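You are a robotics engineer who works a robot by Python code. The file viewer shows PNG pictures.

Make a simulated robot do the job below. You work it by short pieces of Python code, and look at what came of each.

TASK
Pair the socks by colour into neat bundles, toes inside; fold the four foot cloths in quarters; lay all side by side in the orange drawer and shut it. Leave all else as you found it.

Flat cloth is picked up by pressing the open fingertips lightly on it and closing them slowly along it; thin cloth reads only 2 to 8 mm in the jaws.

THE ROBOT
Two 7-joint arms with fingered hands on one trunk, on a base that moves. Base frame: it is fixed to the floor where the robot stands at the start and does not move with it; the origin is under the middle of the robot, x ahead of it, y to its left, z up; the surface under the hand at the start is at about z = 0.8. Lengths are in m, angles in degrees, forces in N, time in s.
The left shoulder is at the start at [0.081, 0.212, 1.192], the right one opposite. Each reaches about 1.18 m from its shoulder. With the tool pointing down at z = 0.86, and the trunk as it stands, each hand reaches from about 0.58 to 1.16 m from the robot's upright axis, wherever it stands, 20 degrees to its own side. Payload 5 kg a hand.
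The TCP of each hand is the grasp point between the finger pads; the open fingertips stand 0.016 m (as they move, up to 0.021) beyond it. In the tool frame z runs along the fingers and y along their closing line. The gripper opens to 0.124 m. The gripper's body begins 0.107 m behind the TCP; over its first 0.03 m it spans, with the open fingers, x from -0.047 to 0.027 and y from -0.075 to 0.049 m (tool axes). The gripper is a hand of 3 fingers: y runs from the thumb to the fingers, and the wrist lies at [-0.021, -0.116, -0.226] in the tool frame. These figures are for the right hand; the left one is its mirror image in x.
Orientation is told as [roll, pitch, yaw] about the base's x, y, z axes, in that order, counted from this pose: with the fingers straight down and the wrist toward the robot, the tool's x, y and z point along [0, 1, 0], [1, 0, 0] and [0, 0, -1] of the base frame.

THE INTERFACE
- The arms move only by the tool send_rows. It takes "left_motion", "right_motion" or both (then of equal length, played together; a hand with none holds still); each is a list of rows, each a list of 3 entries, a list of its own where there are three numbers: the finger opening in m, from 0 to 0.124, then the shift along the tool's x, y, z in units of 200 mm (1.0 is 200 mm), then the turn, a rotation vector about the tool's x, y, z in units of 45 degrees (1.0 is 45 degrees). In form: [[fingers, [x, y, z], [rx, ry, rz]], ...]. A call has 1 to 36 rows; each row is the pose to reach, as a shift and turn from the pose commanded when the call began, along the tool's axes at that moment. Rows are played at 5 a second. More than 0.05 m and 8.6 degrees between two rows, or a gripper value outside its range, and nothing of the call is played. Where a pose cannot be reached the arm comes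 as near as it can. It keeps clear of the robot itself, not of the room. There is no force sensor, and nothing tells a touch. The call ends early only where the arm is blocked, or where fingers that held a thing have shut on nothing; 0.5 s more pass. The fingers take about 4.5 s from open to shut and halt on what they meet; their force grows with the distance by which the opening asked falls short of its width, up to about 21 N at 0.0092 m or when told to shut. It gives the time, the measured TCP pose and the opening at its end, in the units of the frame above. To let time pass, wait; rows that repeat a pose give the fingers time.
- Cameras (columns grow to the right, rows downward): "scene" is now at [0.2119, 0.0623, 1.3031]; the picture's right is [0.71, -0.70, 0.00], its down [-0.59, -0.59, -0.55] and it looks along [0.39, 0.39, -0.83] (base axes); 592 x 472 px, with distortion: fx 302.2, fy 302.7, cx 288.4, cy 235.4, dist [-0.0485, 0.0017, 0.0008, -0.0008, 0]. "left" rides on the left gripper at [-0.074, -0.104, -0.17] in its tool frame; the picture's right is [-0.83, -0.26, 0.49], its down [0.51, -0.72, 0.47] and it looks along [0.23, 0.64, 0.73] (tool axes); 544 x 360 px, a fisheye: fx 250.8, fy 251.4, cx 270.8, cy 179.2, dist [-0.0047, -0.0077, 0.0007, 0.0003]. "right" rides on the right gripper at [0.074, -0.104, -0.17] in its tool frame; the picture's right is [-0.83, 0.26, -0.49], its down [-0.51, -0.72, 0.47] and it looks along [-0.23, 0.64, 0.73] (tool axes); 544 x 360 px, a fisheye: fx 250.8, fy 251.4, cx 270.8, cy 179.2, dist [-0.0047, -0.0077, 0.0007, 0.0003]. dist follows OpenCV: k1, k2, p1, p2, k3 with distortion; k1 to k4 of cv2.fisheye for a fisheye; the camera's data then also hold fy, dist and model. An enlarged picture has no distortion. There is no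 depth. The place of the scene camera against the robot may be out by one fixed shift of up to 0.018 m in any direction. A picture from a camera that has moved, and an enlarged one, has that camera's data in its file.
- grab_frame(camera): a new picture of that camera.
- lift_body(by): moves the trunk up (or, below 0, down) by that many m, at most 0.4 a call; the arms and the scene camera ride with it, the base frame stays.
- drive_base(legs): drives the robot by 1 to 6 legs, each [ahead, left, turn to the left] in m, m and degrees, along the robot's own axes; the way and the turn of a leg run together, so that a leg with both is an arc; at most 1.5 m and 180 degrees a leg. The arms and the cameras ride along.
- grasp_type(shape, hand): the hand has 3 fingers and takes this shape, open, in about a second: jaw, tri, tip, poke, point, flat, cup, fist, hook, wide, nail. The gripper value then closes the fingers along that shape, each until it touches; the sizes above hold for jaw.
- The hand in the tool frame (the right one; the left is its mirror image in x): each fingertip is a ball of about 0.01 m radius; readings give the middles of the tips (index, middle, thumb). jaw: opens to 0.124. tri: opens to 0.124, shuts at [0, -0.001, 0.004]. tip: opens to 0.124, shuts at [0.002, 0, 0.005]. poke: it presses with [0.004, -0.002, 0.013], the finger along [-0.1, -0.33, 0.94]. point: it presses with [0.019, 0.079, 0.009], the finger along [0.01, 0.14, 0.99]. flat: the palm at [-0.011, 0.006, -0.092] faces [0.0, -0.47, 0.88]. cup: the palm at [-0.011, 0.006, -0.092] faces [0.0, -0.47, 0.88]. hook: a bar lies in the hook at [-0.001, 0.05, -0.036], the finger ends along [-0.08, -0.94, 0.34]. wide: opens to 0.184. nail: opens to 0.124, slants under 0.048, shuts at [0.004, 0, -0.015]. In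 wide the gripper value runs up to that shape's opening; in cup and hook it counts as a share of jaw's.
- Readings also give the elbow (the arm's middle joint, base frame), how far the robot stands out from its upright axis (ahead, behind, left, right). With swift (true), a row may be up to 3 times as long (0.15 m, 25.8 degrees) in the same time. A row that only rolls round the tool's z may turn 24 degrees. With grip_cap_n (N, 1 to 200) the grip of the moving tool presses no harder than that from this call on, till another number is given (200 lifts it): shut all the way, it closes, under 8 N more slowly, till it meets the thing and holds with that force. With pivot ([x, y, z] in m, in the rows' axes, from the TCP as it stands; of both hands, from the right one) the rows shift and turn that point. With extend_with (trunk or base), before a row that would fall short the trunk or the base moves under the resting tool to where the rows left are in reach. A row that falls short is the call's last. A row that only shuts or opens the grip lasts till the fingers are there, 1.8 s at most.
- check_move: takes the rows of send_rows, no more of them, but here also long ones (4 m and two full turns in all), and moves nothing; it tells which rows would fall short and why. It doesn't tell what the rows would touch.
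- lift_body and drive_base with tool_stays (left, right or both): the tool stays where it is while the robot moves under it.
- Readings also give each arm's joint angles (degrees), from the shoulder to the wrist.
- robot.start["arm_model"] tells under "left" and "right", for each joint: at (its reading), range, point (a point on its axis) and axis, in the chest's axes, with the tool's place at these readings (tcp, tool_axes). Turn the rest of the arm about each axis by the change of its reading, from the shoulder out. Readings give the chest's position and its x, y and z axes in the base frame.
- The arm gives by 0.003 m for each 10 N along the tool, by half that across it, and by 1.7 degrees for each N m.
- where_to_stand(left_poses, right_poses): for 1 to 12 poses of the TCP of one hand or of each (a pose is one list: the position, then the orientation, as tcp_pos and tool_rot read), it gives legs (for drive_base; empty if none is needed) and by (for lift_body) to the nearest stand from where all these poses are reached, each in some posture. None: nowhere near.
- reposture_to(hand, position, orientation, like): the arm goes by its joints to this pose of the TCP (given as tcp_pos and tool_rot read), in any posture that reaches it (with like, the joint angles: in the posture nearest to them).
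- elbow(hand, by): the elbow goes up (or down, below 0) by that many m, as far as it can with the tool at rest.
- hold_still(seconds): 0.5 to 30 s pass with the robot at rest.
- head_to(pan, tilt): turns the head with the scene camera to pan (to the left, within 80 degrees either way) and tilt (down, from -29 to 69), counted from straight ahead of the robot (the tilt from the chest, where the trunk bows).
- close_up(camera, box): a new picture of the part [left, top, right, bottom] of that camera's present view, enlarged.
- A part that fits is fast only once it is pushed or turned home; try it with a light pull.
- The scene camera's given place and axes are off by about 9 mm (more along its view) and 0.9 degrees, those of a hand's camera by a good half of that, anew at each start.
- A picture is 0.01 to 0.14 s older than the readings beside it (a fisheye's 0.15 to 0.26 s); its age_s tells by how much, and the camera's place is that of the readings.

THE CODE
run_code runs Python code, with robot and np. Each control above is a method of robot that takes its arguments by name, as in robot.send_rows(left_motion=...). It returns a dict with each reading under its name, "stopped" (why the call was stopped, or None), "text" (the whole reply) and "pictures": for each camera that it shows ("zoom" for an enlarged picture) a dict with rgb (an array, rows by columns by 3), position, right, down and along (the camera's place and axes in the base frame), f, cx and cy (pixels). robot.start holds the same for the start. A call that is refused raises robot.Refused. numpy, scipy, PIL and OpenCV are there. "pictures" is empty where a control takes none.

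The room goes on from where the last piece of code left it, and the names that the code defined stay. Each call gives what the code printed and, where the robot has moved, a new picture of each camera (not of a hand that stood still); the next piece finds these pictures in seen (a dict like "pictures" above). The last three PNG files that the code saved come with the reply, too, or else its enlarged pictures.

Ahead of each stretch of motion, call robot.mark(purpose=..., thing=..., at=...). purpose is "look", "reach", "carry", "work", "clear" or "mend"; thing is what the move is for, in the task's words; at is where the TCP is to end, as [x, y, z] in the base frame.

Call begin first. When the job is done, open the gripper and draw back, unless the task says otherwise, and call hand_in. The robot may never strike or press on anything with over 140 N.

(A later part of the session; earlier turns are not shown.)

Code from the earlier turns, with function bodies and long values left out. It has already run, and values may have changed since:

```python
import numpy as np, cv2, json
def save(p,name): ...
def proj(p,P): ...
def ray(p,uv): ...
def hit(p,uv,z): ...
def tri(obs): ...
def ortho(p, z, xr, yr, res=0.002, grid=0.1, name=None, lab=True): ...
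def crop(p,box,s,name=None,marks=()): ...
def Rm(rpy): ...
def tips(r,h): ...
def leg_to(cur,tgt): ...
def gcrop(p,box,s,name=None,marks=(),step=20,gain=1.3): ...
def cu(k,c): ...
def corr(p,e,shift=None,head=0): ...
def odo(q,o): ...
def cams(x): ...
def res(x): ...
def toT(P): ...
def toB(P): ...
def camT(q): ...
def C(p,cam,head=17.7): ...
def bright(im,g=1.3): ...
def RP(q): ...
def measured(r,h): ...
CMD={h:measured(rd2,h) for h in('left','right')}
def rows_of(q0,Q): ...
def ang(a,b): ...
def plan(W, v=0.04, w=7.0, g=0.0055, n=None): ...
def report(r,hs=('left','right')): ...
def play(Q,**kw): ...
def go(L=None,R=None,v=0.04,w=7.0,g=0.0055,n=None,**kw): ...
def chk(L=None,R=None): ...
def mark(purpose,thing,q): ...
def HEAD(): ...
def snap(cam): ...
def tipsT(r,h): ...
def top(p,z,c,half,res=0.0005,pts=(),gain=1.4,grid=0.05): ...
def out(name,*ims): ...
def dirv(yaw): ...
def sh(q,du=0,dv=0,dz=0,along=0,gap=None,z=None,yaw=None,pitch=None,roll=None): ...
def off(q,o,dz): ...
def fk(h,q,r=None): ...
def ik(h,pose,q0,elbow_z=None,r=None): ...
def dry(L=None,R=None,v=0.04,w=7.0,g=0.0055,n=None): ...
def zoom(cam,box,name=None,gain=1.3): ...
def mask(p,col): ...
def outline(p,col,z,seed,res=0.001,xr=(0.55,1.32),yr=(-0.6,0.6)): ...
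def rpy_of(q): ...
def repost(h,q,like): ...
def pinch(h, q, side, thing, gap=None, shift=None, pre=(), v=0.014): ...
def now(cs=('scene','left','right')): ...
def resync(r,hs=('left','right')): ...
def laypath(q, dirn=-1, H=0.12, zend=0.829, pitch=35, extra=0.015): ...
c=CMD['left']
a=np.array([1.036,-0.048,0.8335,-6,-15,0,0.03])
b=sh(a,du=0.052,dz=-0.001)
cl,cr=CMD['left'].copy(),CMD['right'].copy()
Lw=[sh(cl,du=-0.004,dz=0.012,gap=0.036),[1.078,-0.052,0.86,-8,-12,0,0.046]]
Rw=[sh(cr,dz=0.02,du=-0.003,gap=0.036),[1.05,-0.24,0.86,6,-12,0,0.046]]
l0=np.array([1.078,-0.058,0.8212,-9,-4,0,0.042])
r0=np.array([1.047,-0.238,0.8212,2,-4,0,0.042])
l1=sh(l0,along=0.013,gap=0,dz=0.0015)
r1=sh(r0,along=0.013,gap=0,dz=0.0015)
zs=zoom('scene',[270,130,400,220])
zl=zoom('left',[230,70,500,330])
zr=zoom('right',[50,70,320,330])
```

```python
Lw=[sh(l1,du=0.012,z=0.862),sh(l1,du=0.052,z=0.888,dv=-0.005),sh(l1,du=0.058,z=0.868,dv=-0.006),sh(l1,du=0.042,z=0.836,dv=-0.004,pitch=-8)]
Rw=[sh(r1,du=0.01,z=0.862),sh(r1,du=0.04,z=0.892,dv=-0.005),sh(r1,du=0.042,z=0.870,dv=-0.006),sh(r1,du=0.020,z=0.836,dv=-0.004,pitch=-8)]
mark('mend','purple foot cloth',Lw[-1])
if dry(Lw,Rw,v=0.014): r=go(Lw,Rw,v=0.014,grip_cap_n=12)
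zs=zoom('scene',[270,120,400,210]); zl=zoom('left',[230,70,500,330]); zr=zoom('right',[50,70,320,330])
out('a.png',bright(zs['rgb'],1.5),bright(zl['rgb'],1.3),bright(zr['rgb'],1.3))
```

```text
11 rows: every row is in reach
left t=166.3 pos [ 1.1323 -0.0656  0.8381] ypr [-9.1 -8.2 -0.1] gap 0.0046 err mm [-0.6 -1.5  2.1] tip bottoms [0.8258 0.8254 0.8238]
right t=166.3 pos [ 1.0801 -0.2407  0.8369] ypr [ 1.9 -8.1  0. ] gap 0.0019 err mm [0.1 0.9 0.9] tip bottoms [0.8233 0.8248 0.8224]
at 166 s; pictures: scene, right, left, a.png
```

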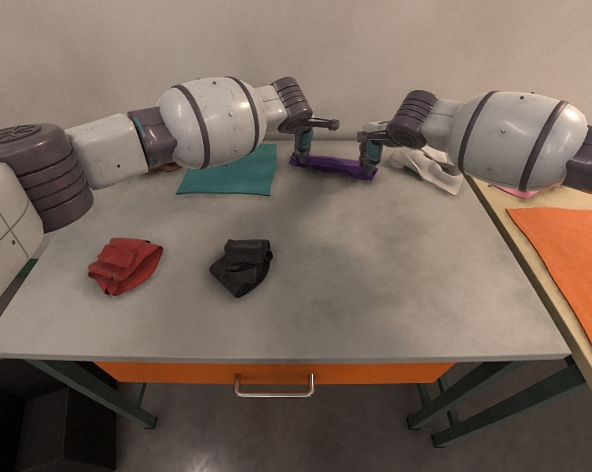

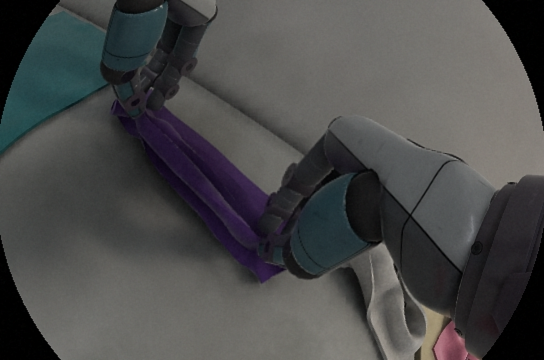

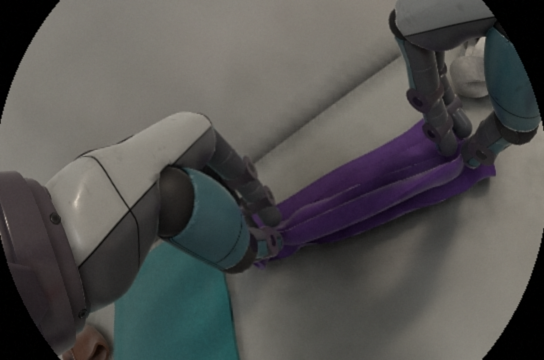

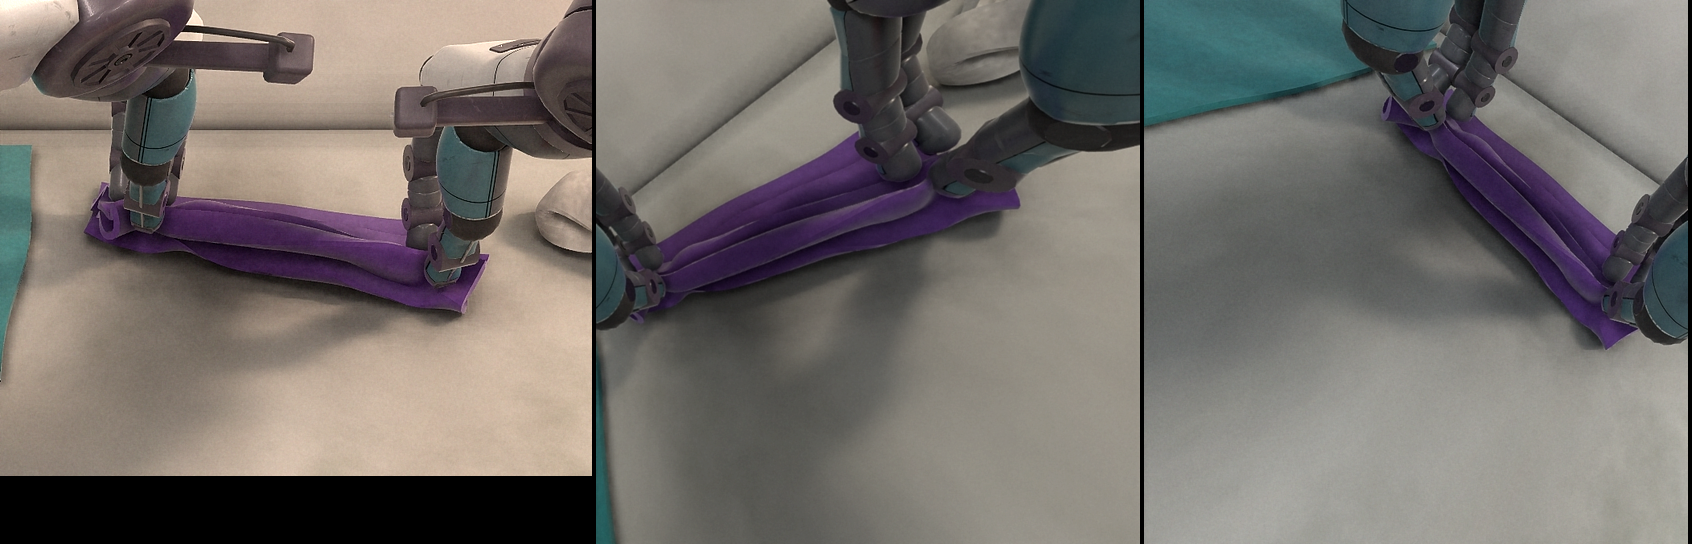

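```python
cl,cr=CMD['left'].copy(),CMD['right'].copy()
Lw=[sh(cl,du=0.012,z=0.875,pitch=-7),sh(cl,du=0.045,dv=-0.006,z=0.912,pitch=-8)]
Rw=[sh(cr,du=0.016,z=0.878,pitch=-7),sh(cr,du=0.058,dv=-0.005,z=0.917,pitch=-8)]
mark('mend','purple foot cloth',Lw[-1])
if dry(Lw,Rw,v=0.016): r=go(Lw,Rw,v=0.016)
zs=zoom('scene',[270,100,400,200]); zl=zoom('left',[230,70,500,330]); zr=zoom('right',[50,70,320,330])
out('a.png',bright(zs['rgb'],1.5),bright(zl['rgb'],1.3),bright(zr['rgb'],1.3))
```

```text
7 rows: every row is in reach
left t=168.2 pos [ 1.1777 -0.0705  0.9113] ypr [-9.2 -8.   0. ] gap 0.0043 err mm [-0.1 -0.5 -0.7] tip bottoms [0.899  0.8986 0.897 ]
right t=168.2 pos [ 1.1389 -0.2454  0.9172] ypr [ 1.9 -7.8  0.2] gap 0.0019 err mm [0.9 1.2 0.2] tip bottoms [0.9035 0.905  0.9028]
at 169 s; pictures: scene, right, left, a.png
```

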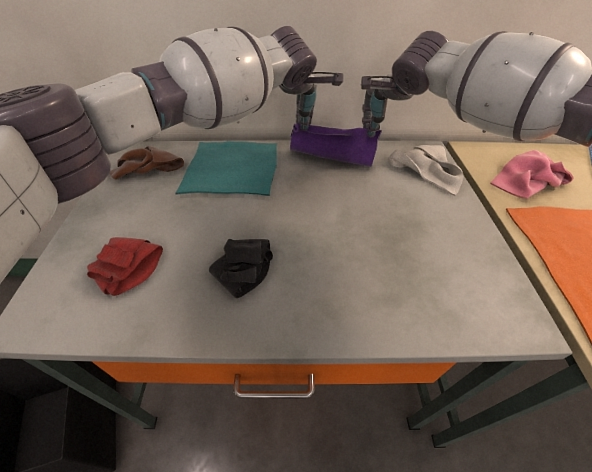

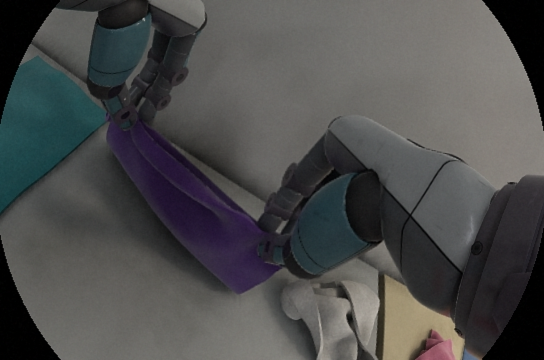

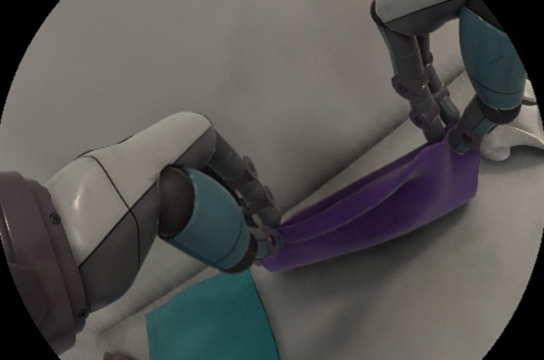

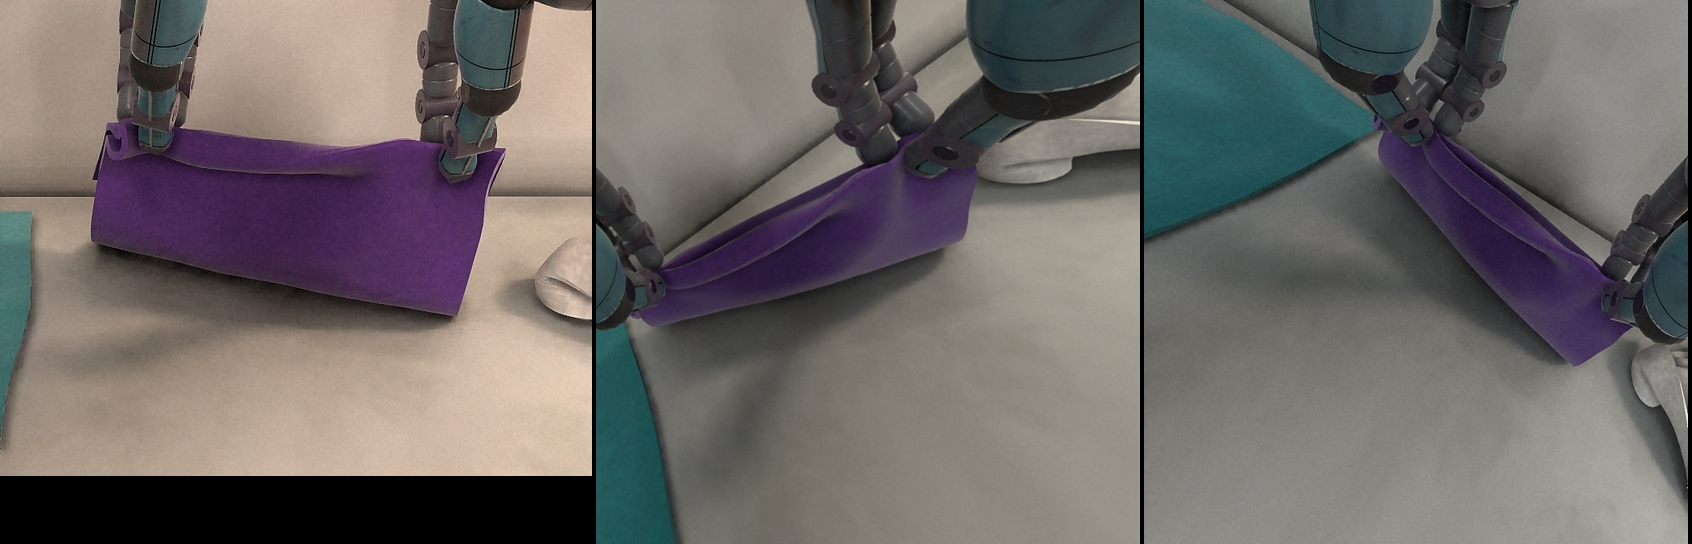

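```python
cl,cr=CMD['left'].copy(),CMD['right'].copy()
Lw=[sh(cl,du=-0.004,z=0.88),sh(cl,du=-0.025,dv=0.003,z=0.853),sh(cl,du=-0.046,dv=0.006,z=0.836,pitch=-10)]
Rw=[sh(cr,du=-0.006,z=0.884),sh(cr,du=-0.033,dv=0.003,z=0.855),sh(cr,du=-0.058,dv=0.005,z=0.836,pitch=-10)]
mark('mend','purple foot cloth',Lw[-1])
if dry(Lw,Rw,v=0.014): r=go(Lw,Rw,v=0.014)
zs=zoom('scene',[270,120,400,210]); zl=zoom('left',[230,70,500,330]); zr=zoom('right',[50,70,320,330])
out('a.png',bright(zs['rgb'],1.5),bright(zl['rgb'],1.3),bright(zr['rgb'],1.3))
```

```text
8 rows: every row is in reach
left t=171.5 pos [ 1.1308 -0.0652  0.8361] ypr [ -9.1 -10.   -0.3] gap 0.0043 err mm [-1.  -1.2  0.1] tip bottoms [0.8243 0.8237 0.8215]
right t=171.5 pos [ 1.0805 -0.2402  0.836 ] ypr [  1.9 -10.    0.2] gap 0.0019 err mm [ 0.5  1.4 -0. ] tip bottoms [0.8228 0.8242 0.8211]
at 171 s; pictures: scene, right, left, a.png
```

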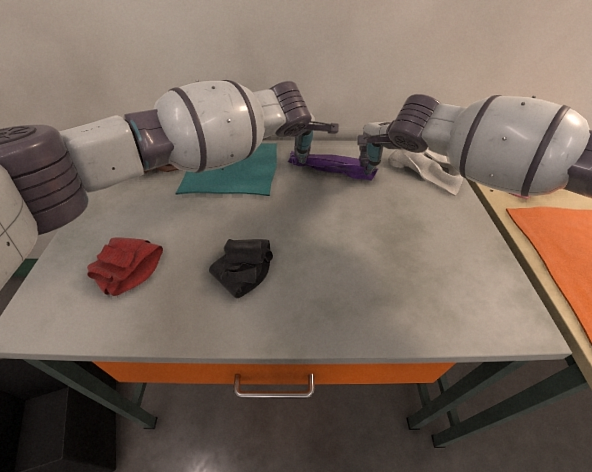

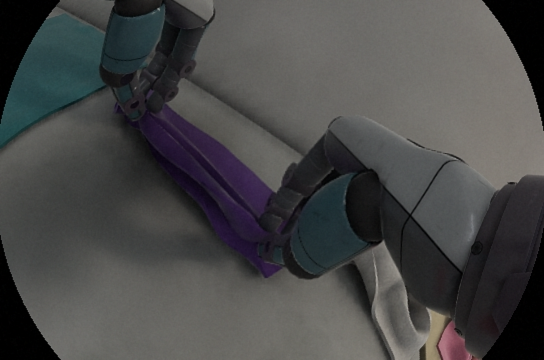

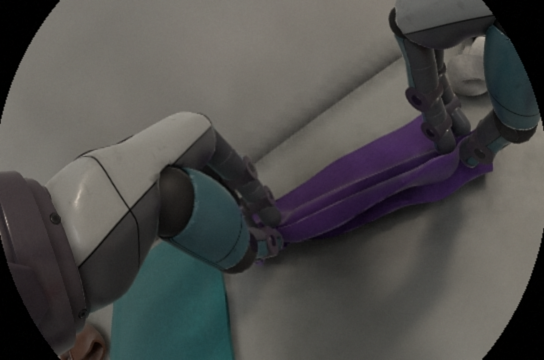

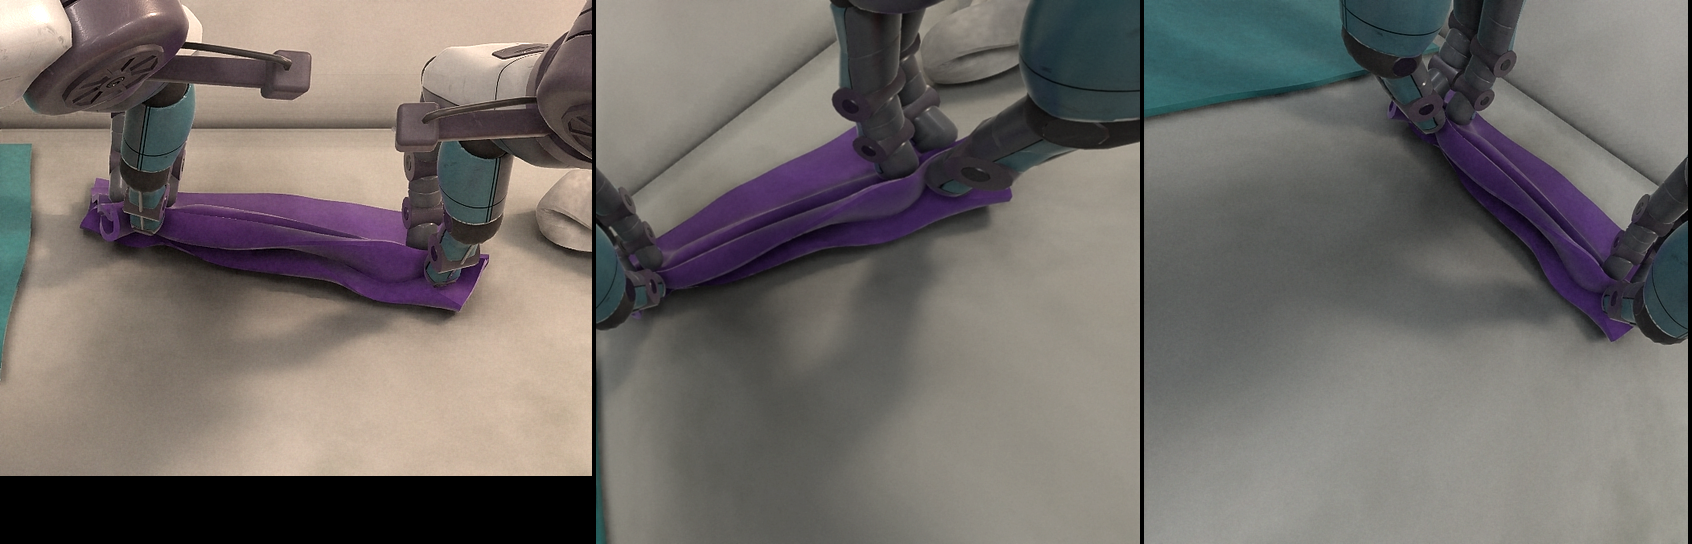

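```python
cl,cr=CMD['left'].copy(),CMD['right'].copy()
a=sh(cl,along=-0.016,dz=0.0,gap=0.04,pitch=-3); b=sh(cr,along=-0.016,dz=0.0,gap=0.04,pitch=-3)
Lw=[a,sh(a,dz=0.035,du=-0.004,gap=0.046),[1.10,0.05,0.90,-35,0,0,0.05]]; Rw=[b,sh(b,dz=0.035,du=-0.004,gap=0.046),[1.06,-0.26,0.90,30,0,0,0.05]]
mark('clear','purple foot cloth',Lw[-1])
if dry(Lw,Rw,v=[0.02,0.02,0.035]): r=go(Lw,Rw,v=[0.02,0.02,0.035],grip_cap_n=200)
zs=zoom('scene',[270,120,400,210]); zl=zoom('left',[250,50,480,280]); zr=zoom('right',[70,50,320,300])
out('a.png',bright(zs['rgb'],1.5),bright(zl['rgb'],1.3),bright(zr['rgb'],1.3))
out('b.png',top(zs,0.808,(1.12,-0.15),(0.1,0.16),0.0005,gain=1.5),top(zr,0.808,(1.12,-0.15),(0.1,0.16),0.0005,gain=1.3))
```

```text
18 rows: every row is in reach
left t=176.1 pos [1.1007 0.0506 0.8999] ypr [-35.1  -0.1  -0.2] gap 0.0499 err mm [ 0.7  0.6 -0.1] tip bottoms [0.8856 0.8846 0.8859]
right t=176.1 pos [ 1.0606 -0.2583  0.8994] ypr [30.  -0.2  0.2] gap 0.0504 err mm [ 0.6  1.7 -0.6] tip bottoms [0.8847 0.8856 0.886 ]
at 176 s; pictures: scene, right, left, a.png, b.png
```

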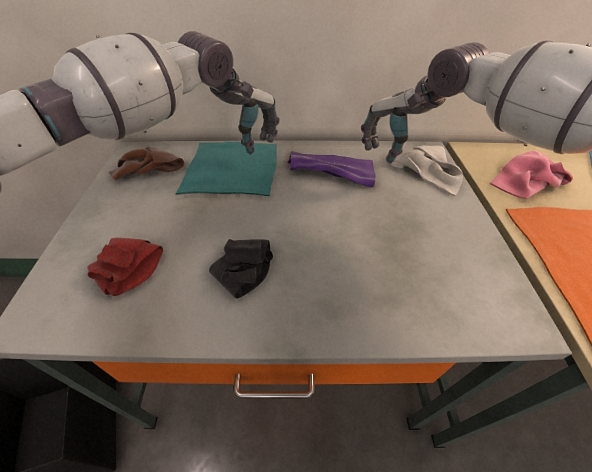

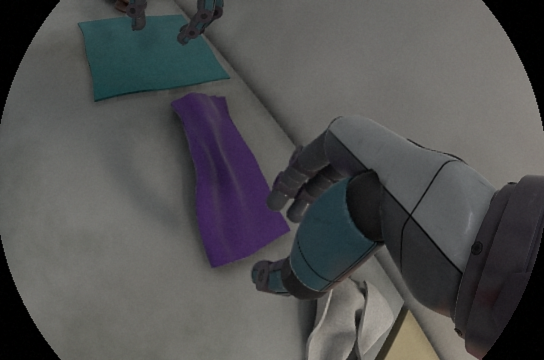

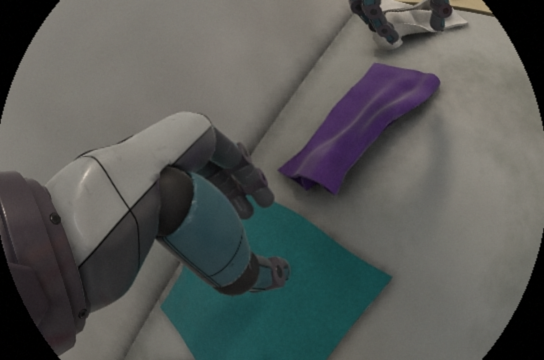

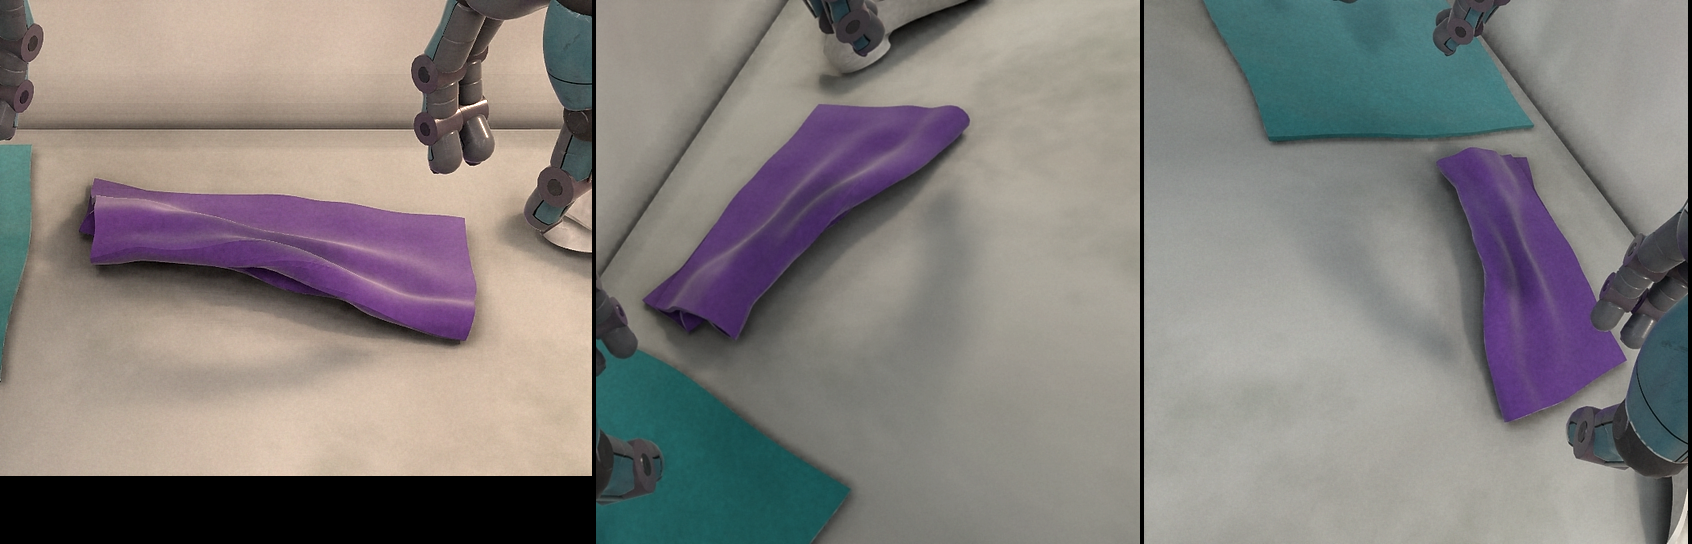

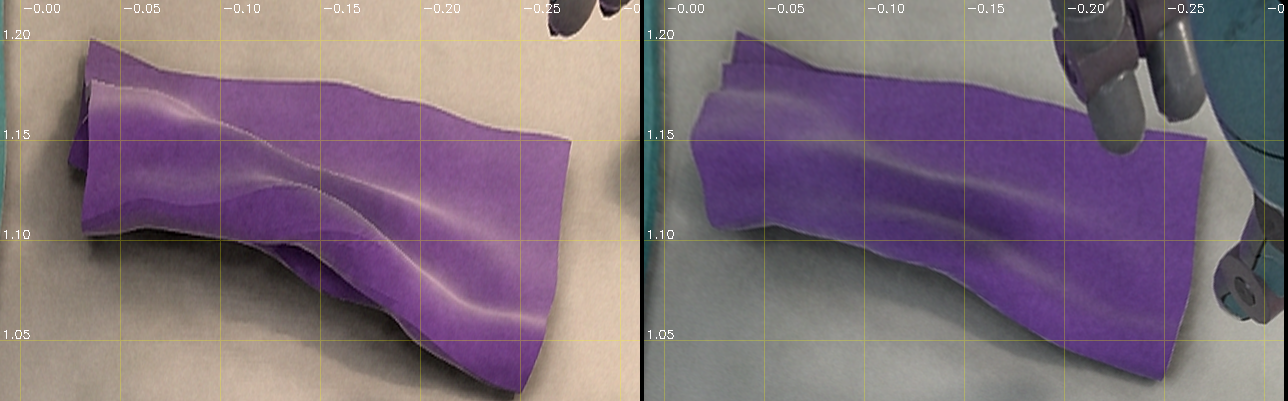

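```python
zl2=zoom('left',[270,140,360,215]); zs2=zoom('scene',[280,140,330,185])
out('a.png',bright(zl2['rgb'],1.8),bright(zs2['rgb'],1.8))
```

```text
at 176 s; pictures: a.png
```

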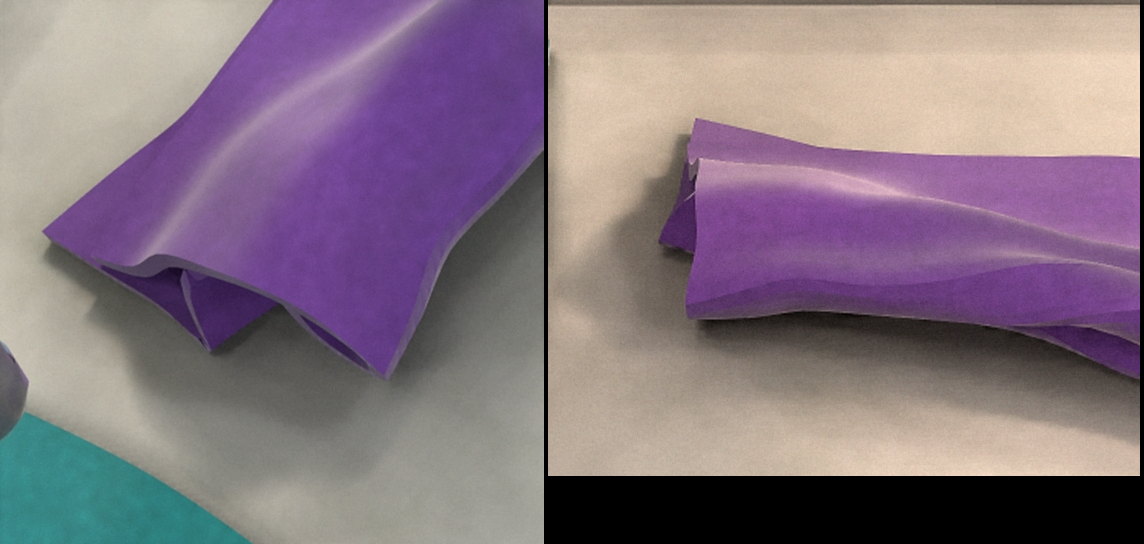

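```python
print('crest',tri([(zs2,(152,162)),(zl2,(172,256))]))
print('upper fold',tri([(zs2,(141,312)),(zl2,(388,375))]))
print('lower fold',tri([(zs2,(112,243)),(zl2,(211,351))]))
print('bottom corner',tri([(zs2,(148,119)),(zl2,(44,232))]))
print('top corner',tri([(zs2,(140,140)),(zl2,(96,260))]))
zr2=zoom('right',[150,70,310,280]); out('a.png',bright(zr2['rgb'],1.6),top(zr2,0.808,(1.12,-0.15),(0.1,0.16),0.0005,gain=1.6))
print(zr2['position'])
```

```text
crest (array([ 1.1572, -0.0337,  0.8199]), [array([-6.8,  4.7]), array([  0.2, -10.1])])
upper fold (array([ 1.103 , -0.0299,  0.809 ]), [array([-6.3,  3.4]), array([ 1. , -9.3])])
lower fold (array([ 1.1481, -0.0223,  0.8   ]), [array([-7.1,  3.9]), array([ 1. , -9.8])])
bottom corner (array([ 1.2101, -0.0336,  0.8001]), [array([-6.7,  4.9]), array([-0. , -9.4])])
top corner (array([ 1.1838, -0.0301,  0.8094]), [array([-9.3,  6.3]), array([  0.4, -13.3])])
[ 0.9367 -0.2418  1.0731]
at 176 s; pictures: a.png
```

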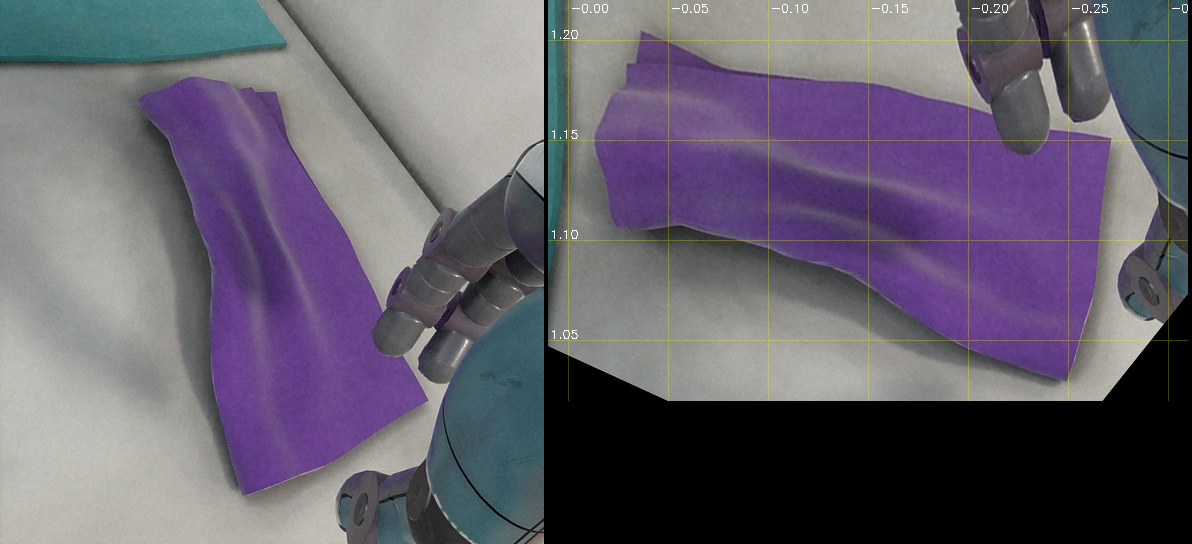

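```python
mark('reach','foot cloths',sh(CMD['left'],du=0.08))
r=robot.drive_base(legs=[[0.08,0,0]]); print(r['stopped'],r['robot x, y, heading'],toT(np.r_[r['robot x, y, heading'][:2],0]))
resync(r); report(r)
zs=zoom('scene',[270,130,420,230]); zr=zoom('right',[100,90,330,340]); zl=zoom('left',[280,70,500,290])
out('a.png',top(zs,0.806,(1.12,-0.15),(0.1,0.15),0.0005,gain=1.5),top(zr,0.806,(1.12,-0.15),(0.1,0.15),0.0005,gain=1.3),top(zl,0.806,(1.12,-0.15),(0.1,0.15),0.0005,gain=1.3))
```

```text
None [0.1413, 0.3035, 17.9] [ 0.2335 -0.0044  0.    ]
left t=177.8 pos [1.1797 0.0501 0.9006] ypr [-35.1  -0.1  -0.2] gap 0.0499 err mm [0. 0. 0.] tip bottoms [0.8863 0.8853 0.8866]
right t=177.8 pos [ 1.1404 -0.2584  0.9005] ypr [30.  -0.2  0.2] gap 0.0504 err mm [0. 0. 0.] tip bottoms [0.8858 0.8867 0.8871]
at 178 s; pictures: scene, right, left, a.png
```

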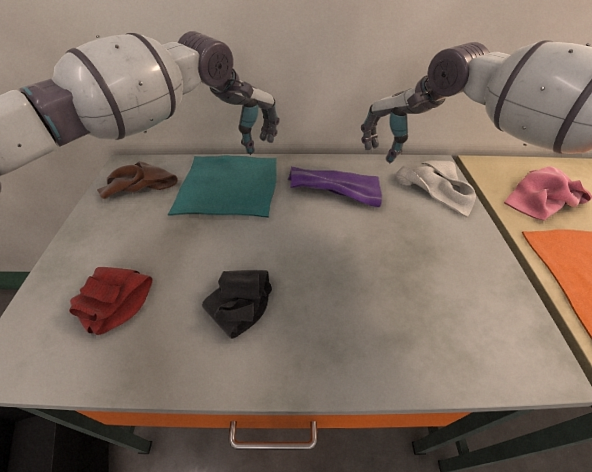

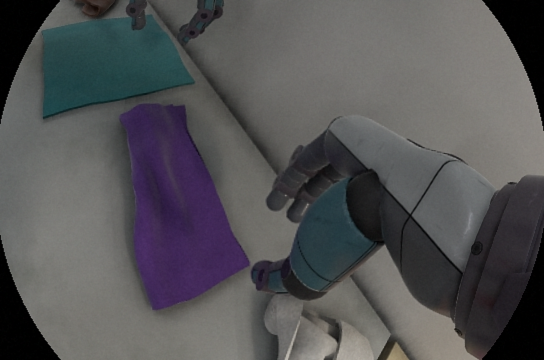

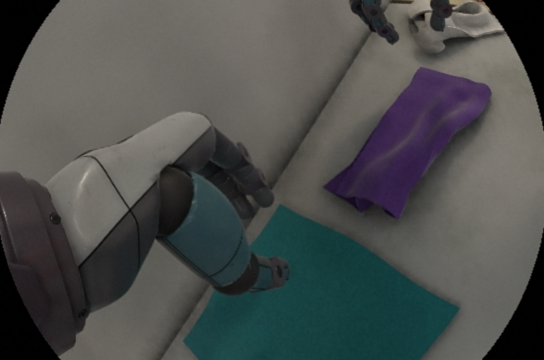

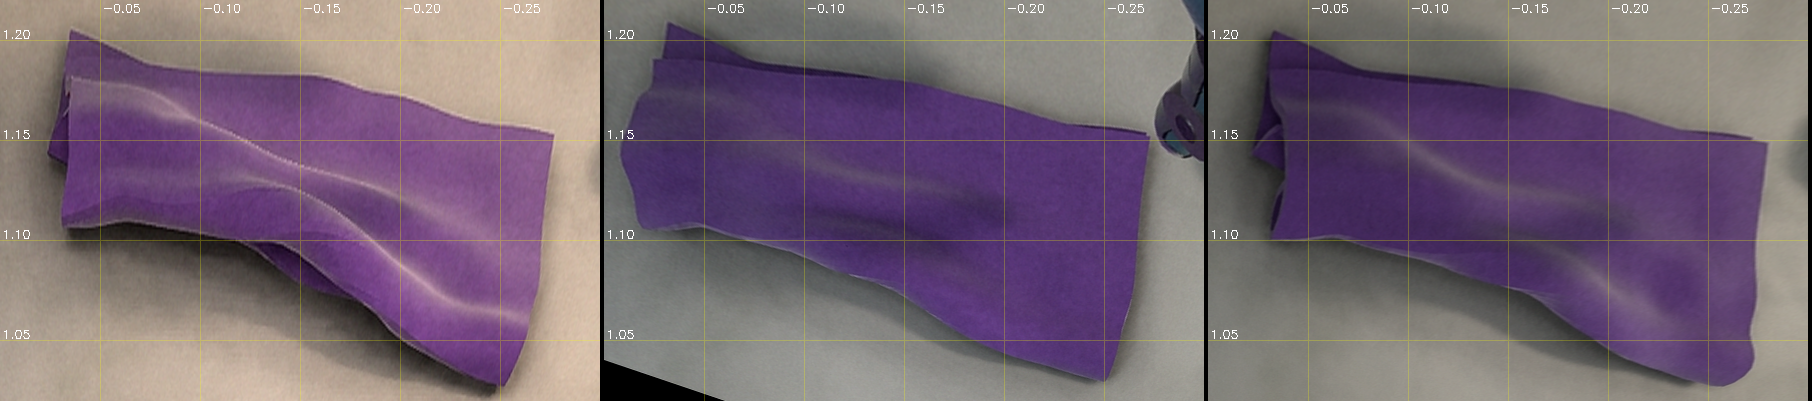

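```python
q=np.array([1.171,-0.070,0.8235,-95,0,0,0.044]); q1=sh(q,along=0.012,gap=0)
Lw=[[1.174,-0.03,0.875,-72,0,0,0.046],sh(q,dz=0.018),q,q1,q1]; nn=[5,4,2,9,2]
mark('mend','purple foot cloth',q1)
if dry(L=Lw,n=nn): r=go(L=Lw,n=nn)
zs=zoom('scene',[270,130,420,230]); zr=zoom('right',[100,60,280,240]); zl=zoom('left',[210,140,410,340])
out('a.png',bright(zs['rgb'],1.5),bright(zl['rgb'],1.3),bright(zr['rgb'],1.3))
```

```text
22 rows: every row is in reach
left t=183.0 pos [ 1.1708 -0.0825  0.8234] ypr [-94.9   0.1  -0.2] gap 0.0118 err mm [ 0.9 -0.5 -0.1] tip bottoms [0.8089 0.8093 0.8128]
at 183 s; pictures: scene, left, a.png
```

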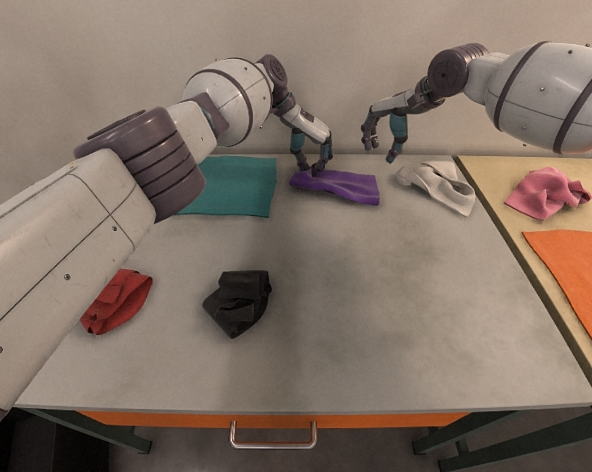

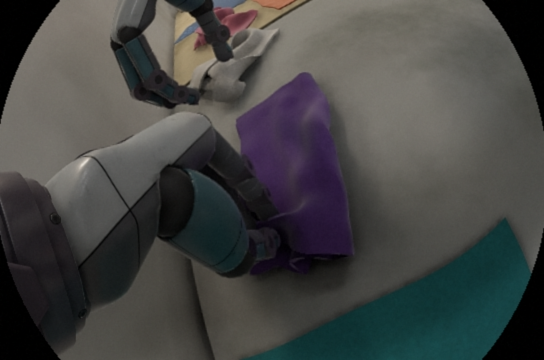

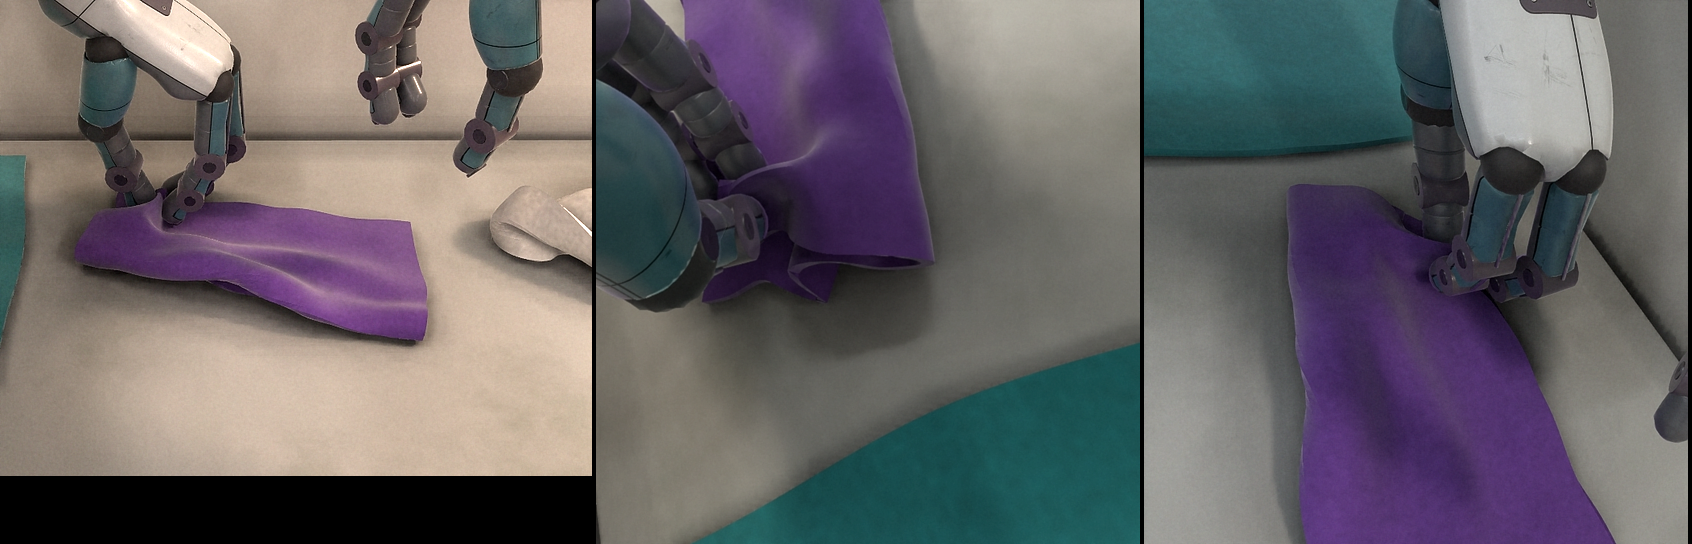

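```python
Lw=[sh(q1,du=-0.015,dv=-0.002,z=0.87),sh(q1,du=-0.06,dv=-0.008,z=0.935)]
mark('mend','purple foot cloth',Lw[-1])
if dry(L=Lw,v=0.02): r=go(L=Lw,v=0.02,grip_cap_n=12)
zs=zoom('scene',[260,100,420,230]); zr=zoom('right',[80,50,300,320]); zl=zoom('left',[210,100,450,350])
out('a.png',bright(zs['rgb'],1.5),bright(zl['rgb'],1.3),bright(zr['rgb'],1.3))
```

```text
7 rows: every row is in reach
left t=185.0 pos [ 1.111 -0.09   0.934] ypr [-94.9   0.1  -0.2] gap 0.0091 err mm [ 1.1  0.  -1. ] tip bottoms [0.919  0.9186 0.9219]
at 185 s; pictures: scene, left, a.png
```

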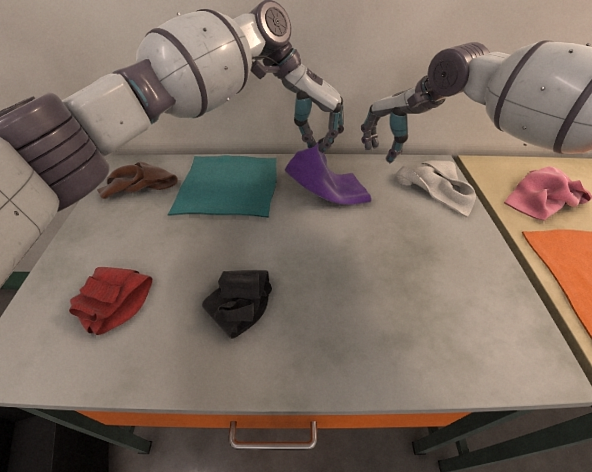

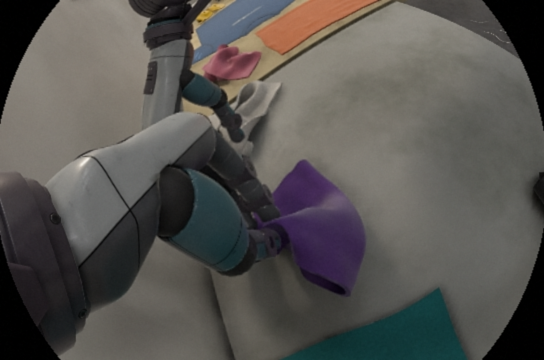

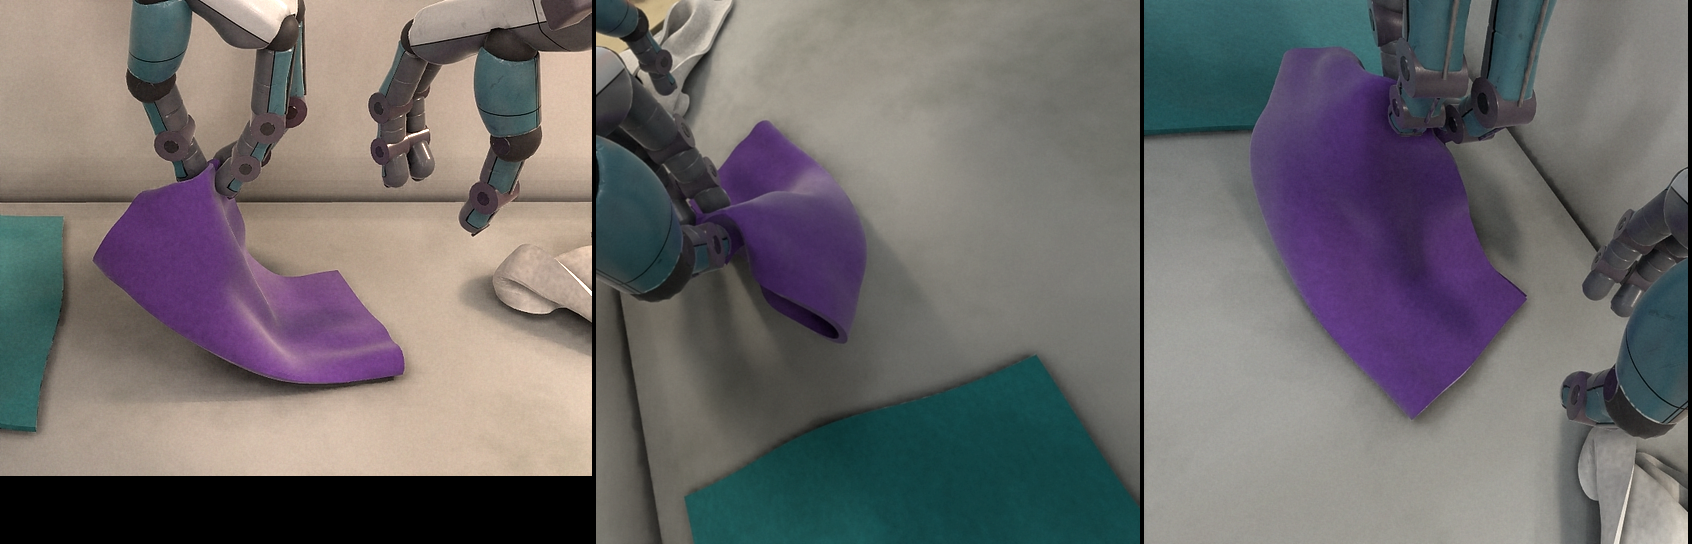

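```python
c=CMD['left']
e=sh(c,du=0.045,dv=0.035,z=0.828)
Lw=[sh(c,du=0.02,dv=0.012,z=0.885),sh(e,dz=0.018,du=-0.004,dv=-0.006),e]
mark('mend','purple foot cloth',e)
r=go(L=Lw,v=0.018)
zs=zoom('scene',[260,120,420,240]); zl=zoom('left',[210,100,450,350])
out('a.png',bright(zs['rgb'],1.5),bright(zl['rgb'],1.3))
```

```text
left t=187.2 pos [ 1.1553 -0.056   0.829 ] ypr [-95.   -0.1   0. ] gap 0.0091 err mm [ 0.3 -1.   1. ] tip bottoms [0.8141 0.8137 0.8169]
at 187 s; pictures: scene, left, a.png
```

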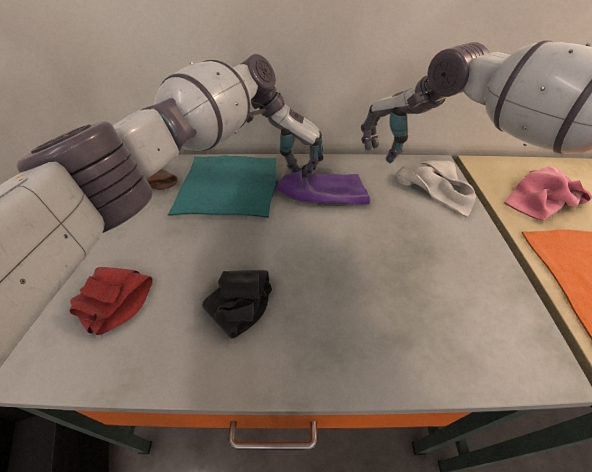

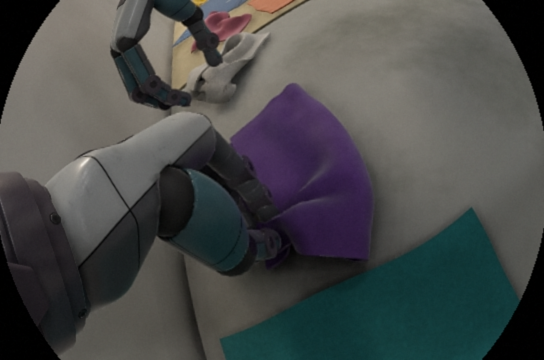

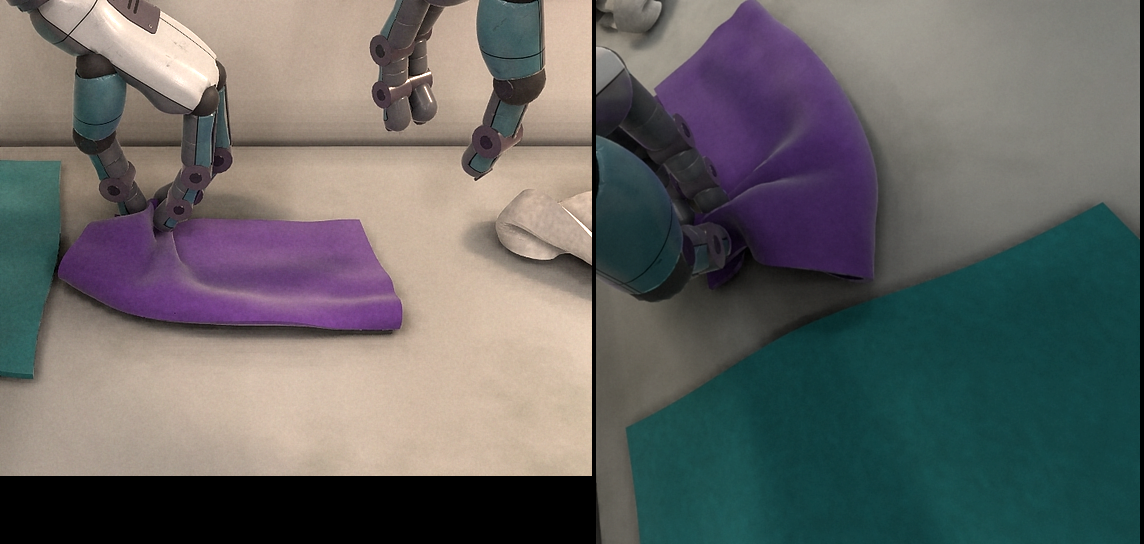

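```python
c=CMD['left']
a=sh(c,along=-0.02,gap=0.046,dz=-0.003)
Lw=[a,sh(a,dz=0.03,du=-0.01),sh(a,z=0.875,du=-0.055,dv=0.02)]
mark('clear','purple foot cloth',Lw[-1])
r=go(L=Lw,v=0.025,grip_cap_n=200)
zs=zoom('scene',[250,140,400,240]); zl=zoom('left',[190,70,430,330]); zr=zoom('right',[90,60,310,320])
out('a.png',bright(zs['rgb'],1.5),bright(zl['rgb'],1.3),bright(zr['rgb'],1.3))
out('b.png',top(zs,0.807,(1.11,-0.11),(0.1,0.15),0.0005,gain=1.5),top(zr,0.807,(1.11,-0.11),(0.1,0.15),0.0005,gain=1.3))
```

```text
left t=190.5 pos [ 1.1021 -0.0156  0.8739] ypr [-95.    0.    0.1] gap 0.0458 err mm [ 0.4 -0.6 -1.1] tip bottoms [0.8592 0.859  0.861 ]
at 191 s; pictures: scene, left, a.png, b.png
```

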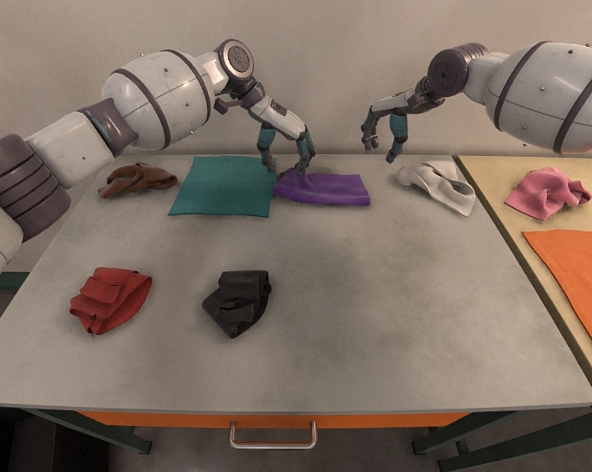

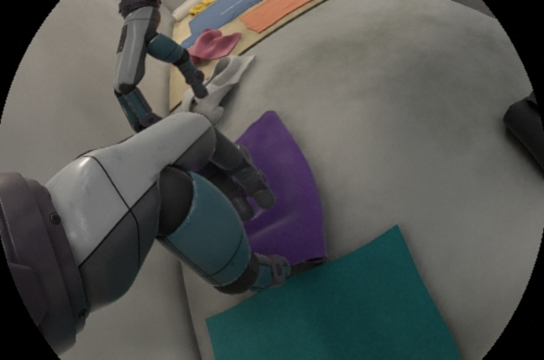

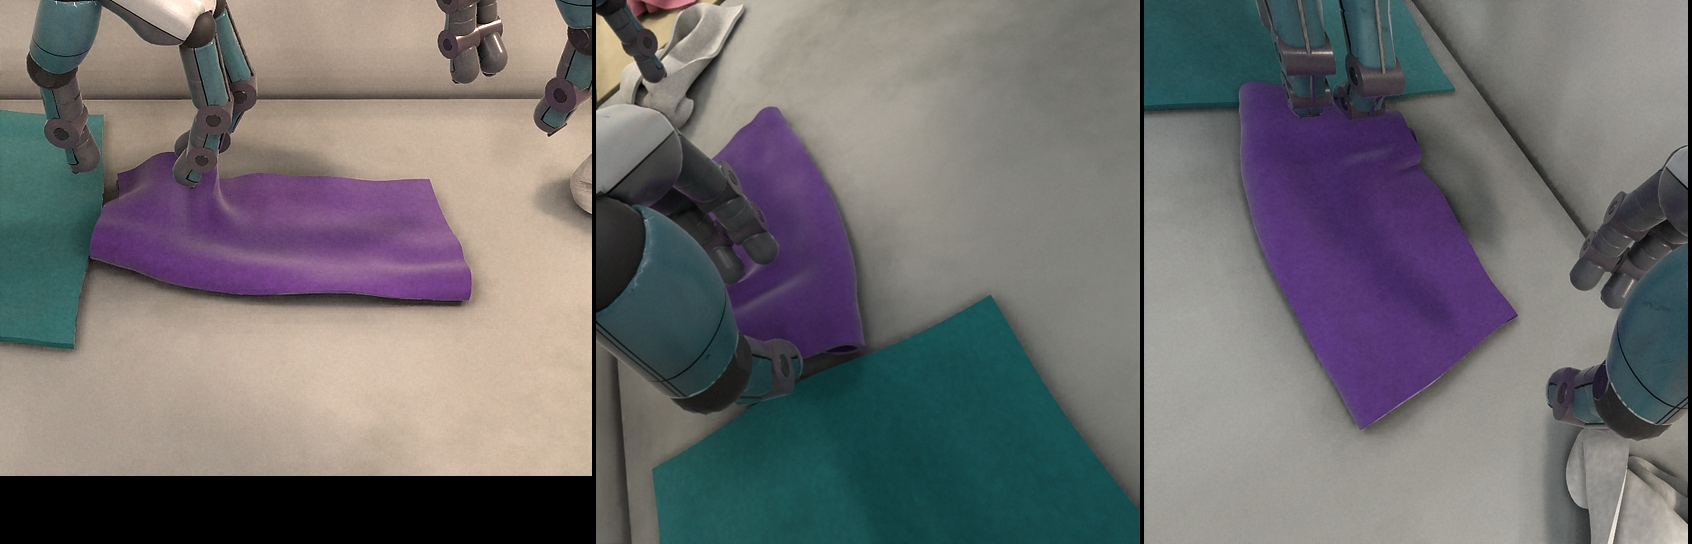

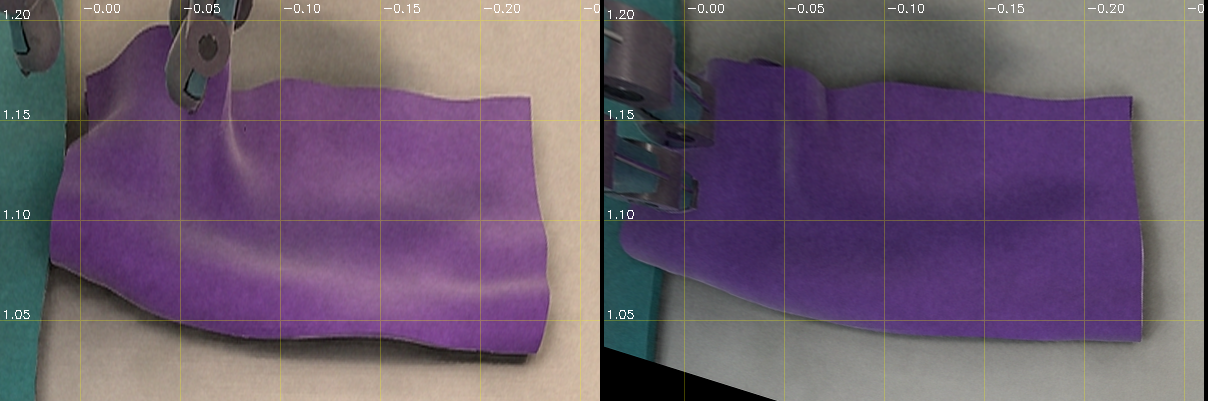

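```python
q=np.array([1.116,-0.035,0.8232,-103,0,0,0.046])
r=pinch('left',q,+1,'purple foot cloth',pre=[sh(q,dz=0.02)])
zs=zoom('scene',[250,140,400,240]); zl=zoom('left',[190,110,430,340]); zr=zoom('right',[90,60,310,320])
out('a.png',bright(zs['rgb'],1.5),bright(zl['rgb'],1.3),bright(zr['rgb'],1.3))
```

```text
left t=194.4 pos [ 1.1129 -0.0512  0.8236] ypr [-103.     0.1   -0.1] gap 0.0120 err mm [0.7 0.4 0.4] tip bottoms [0.8084 0.8084 0.8111]
at 194 s; pictures: scene, left, a.png
```

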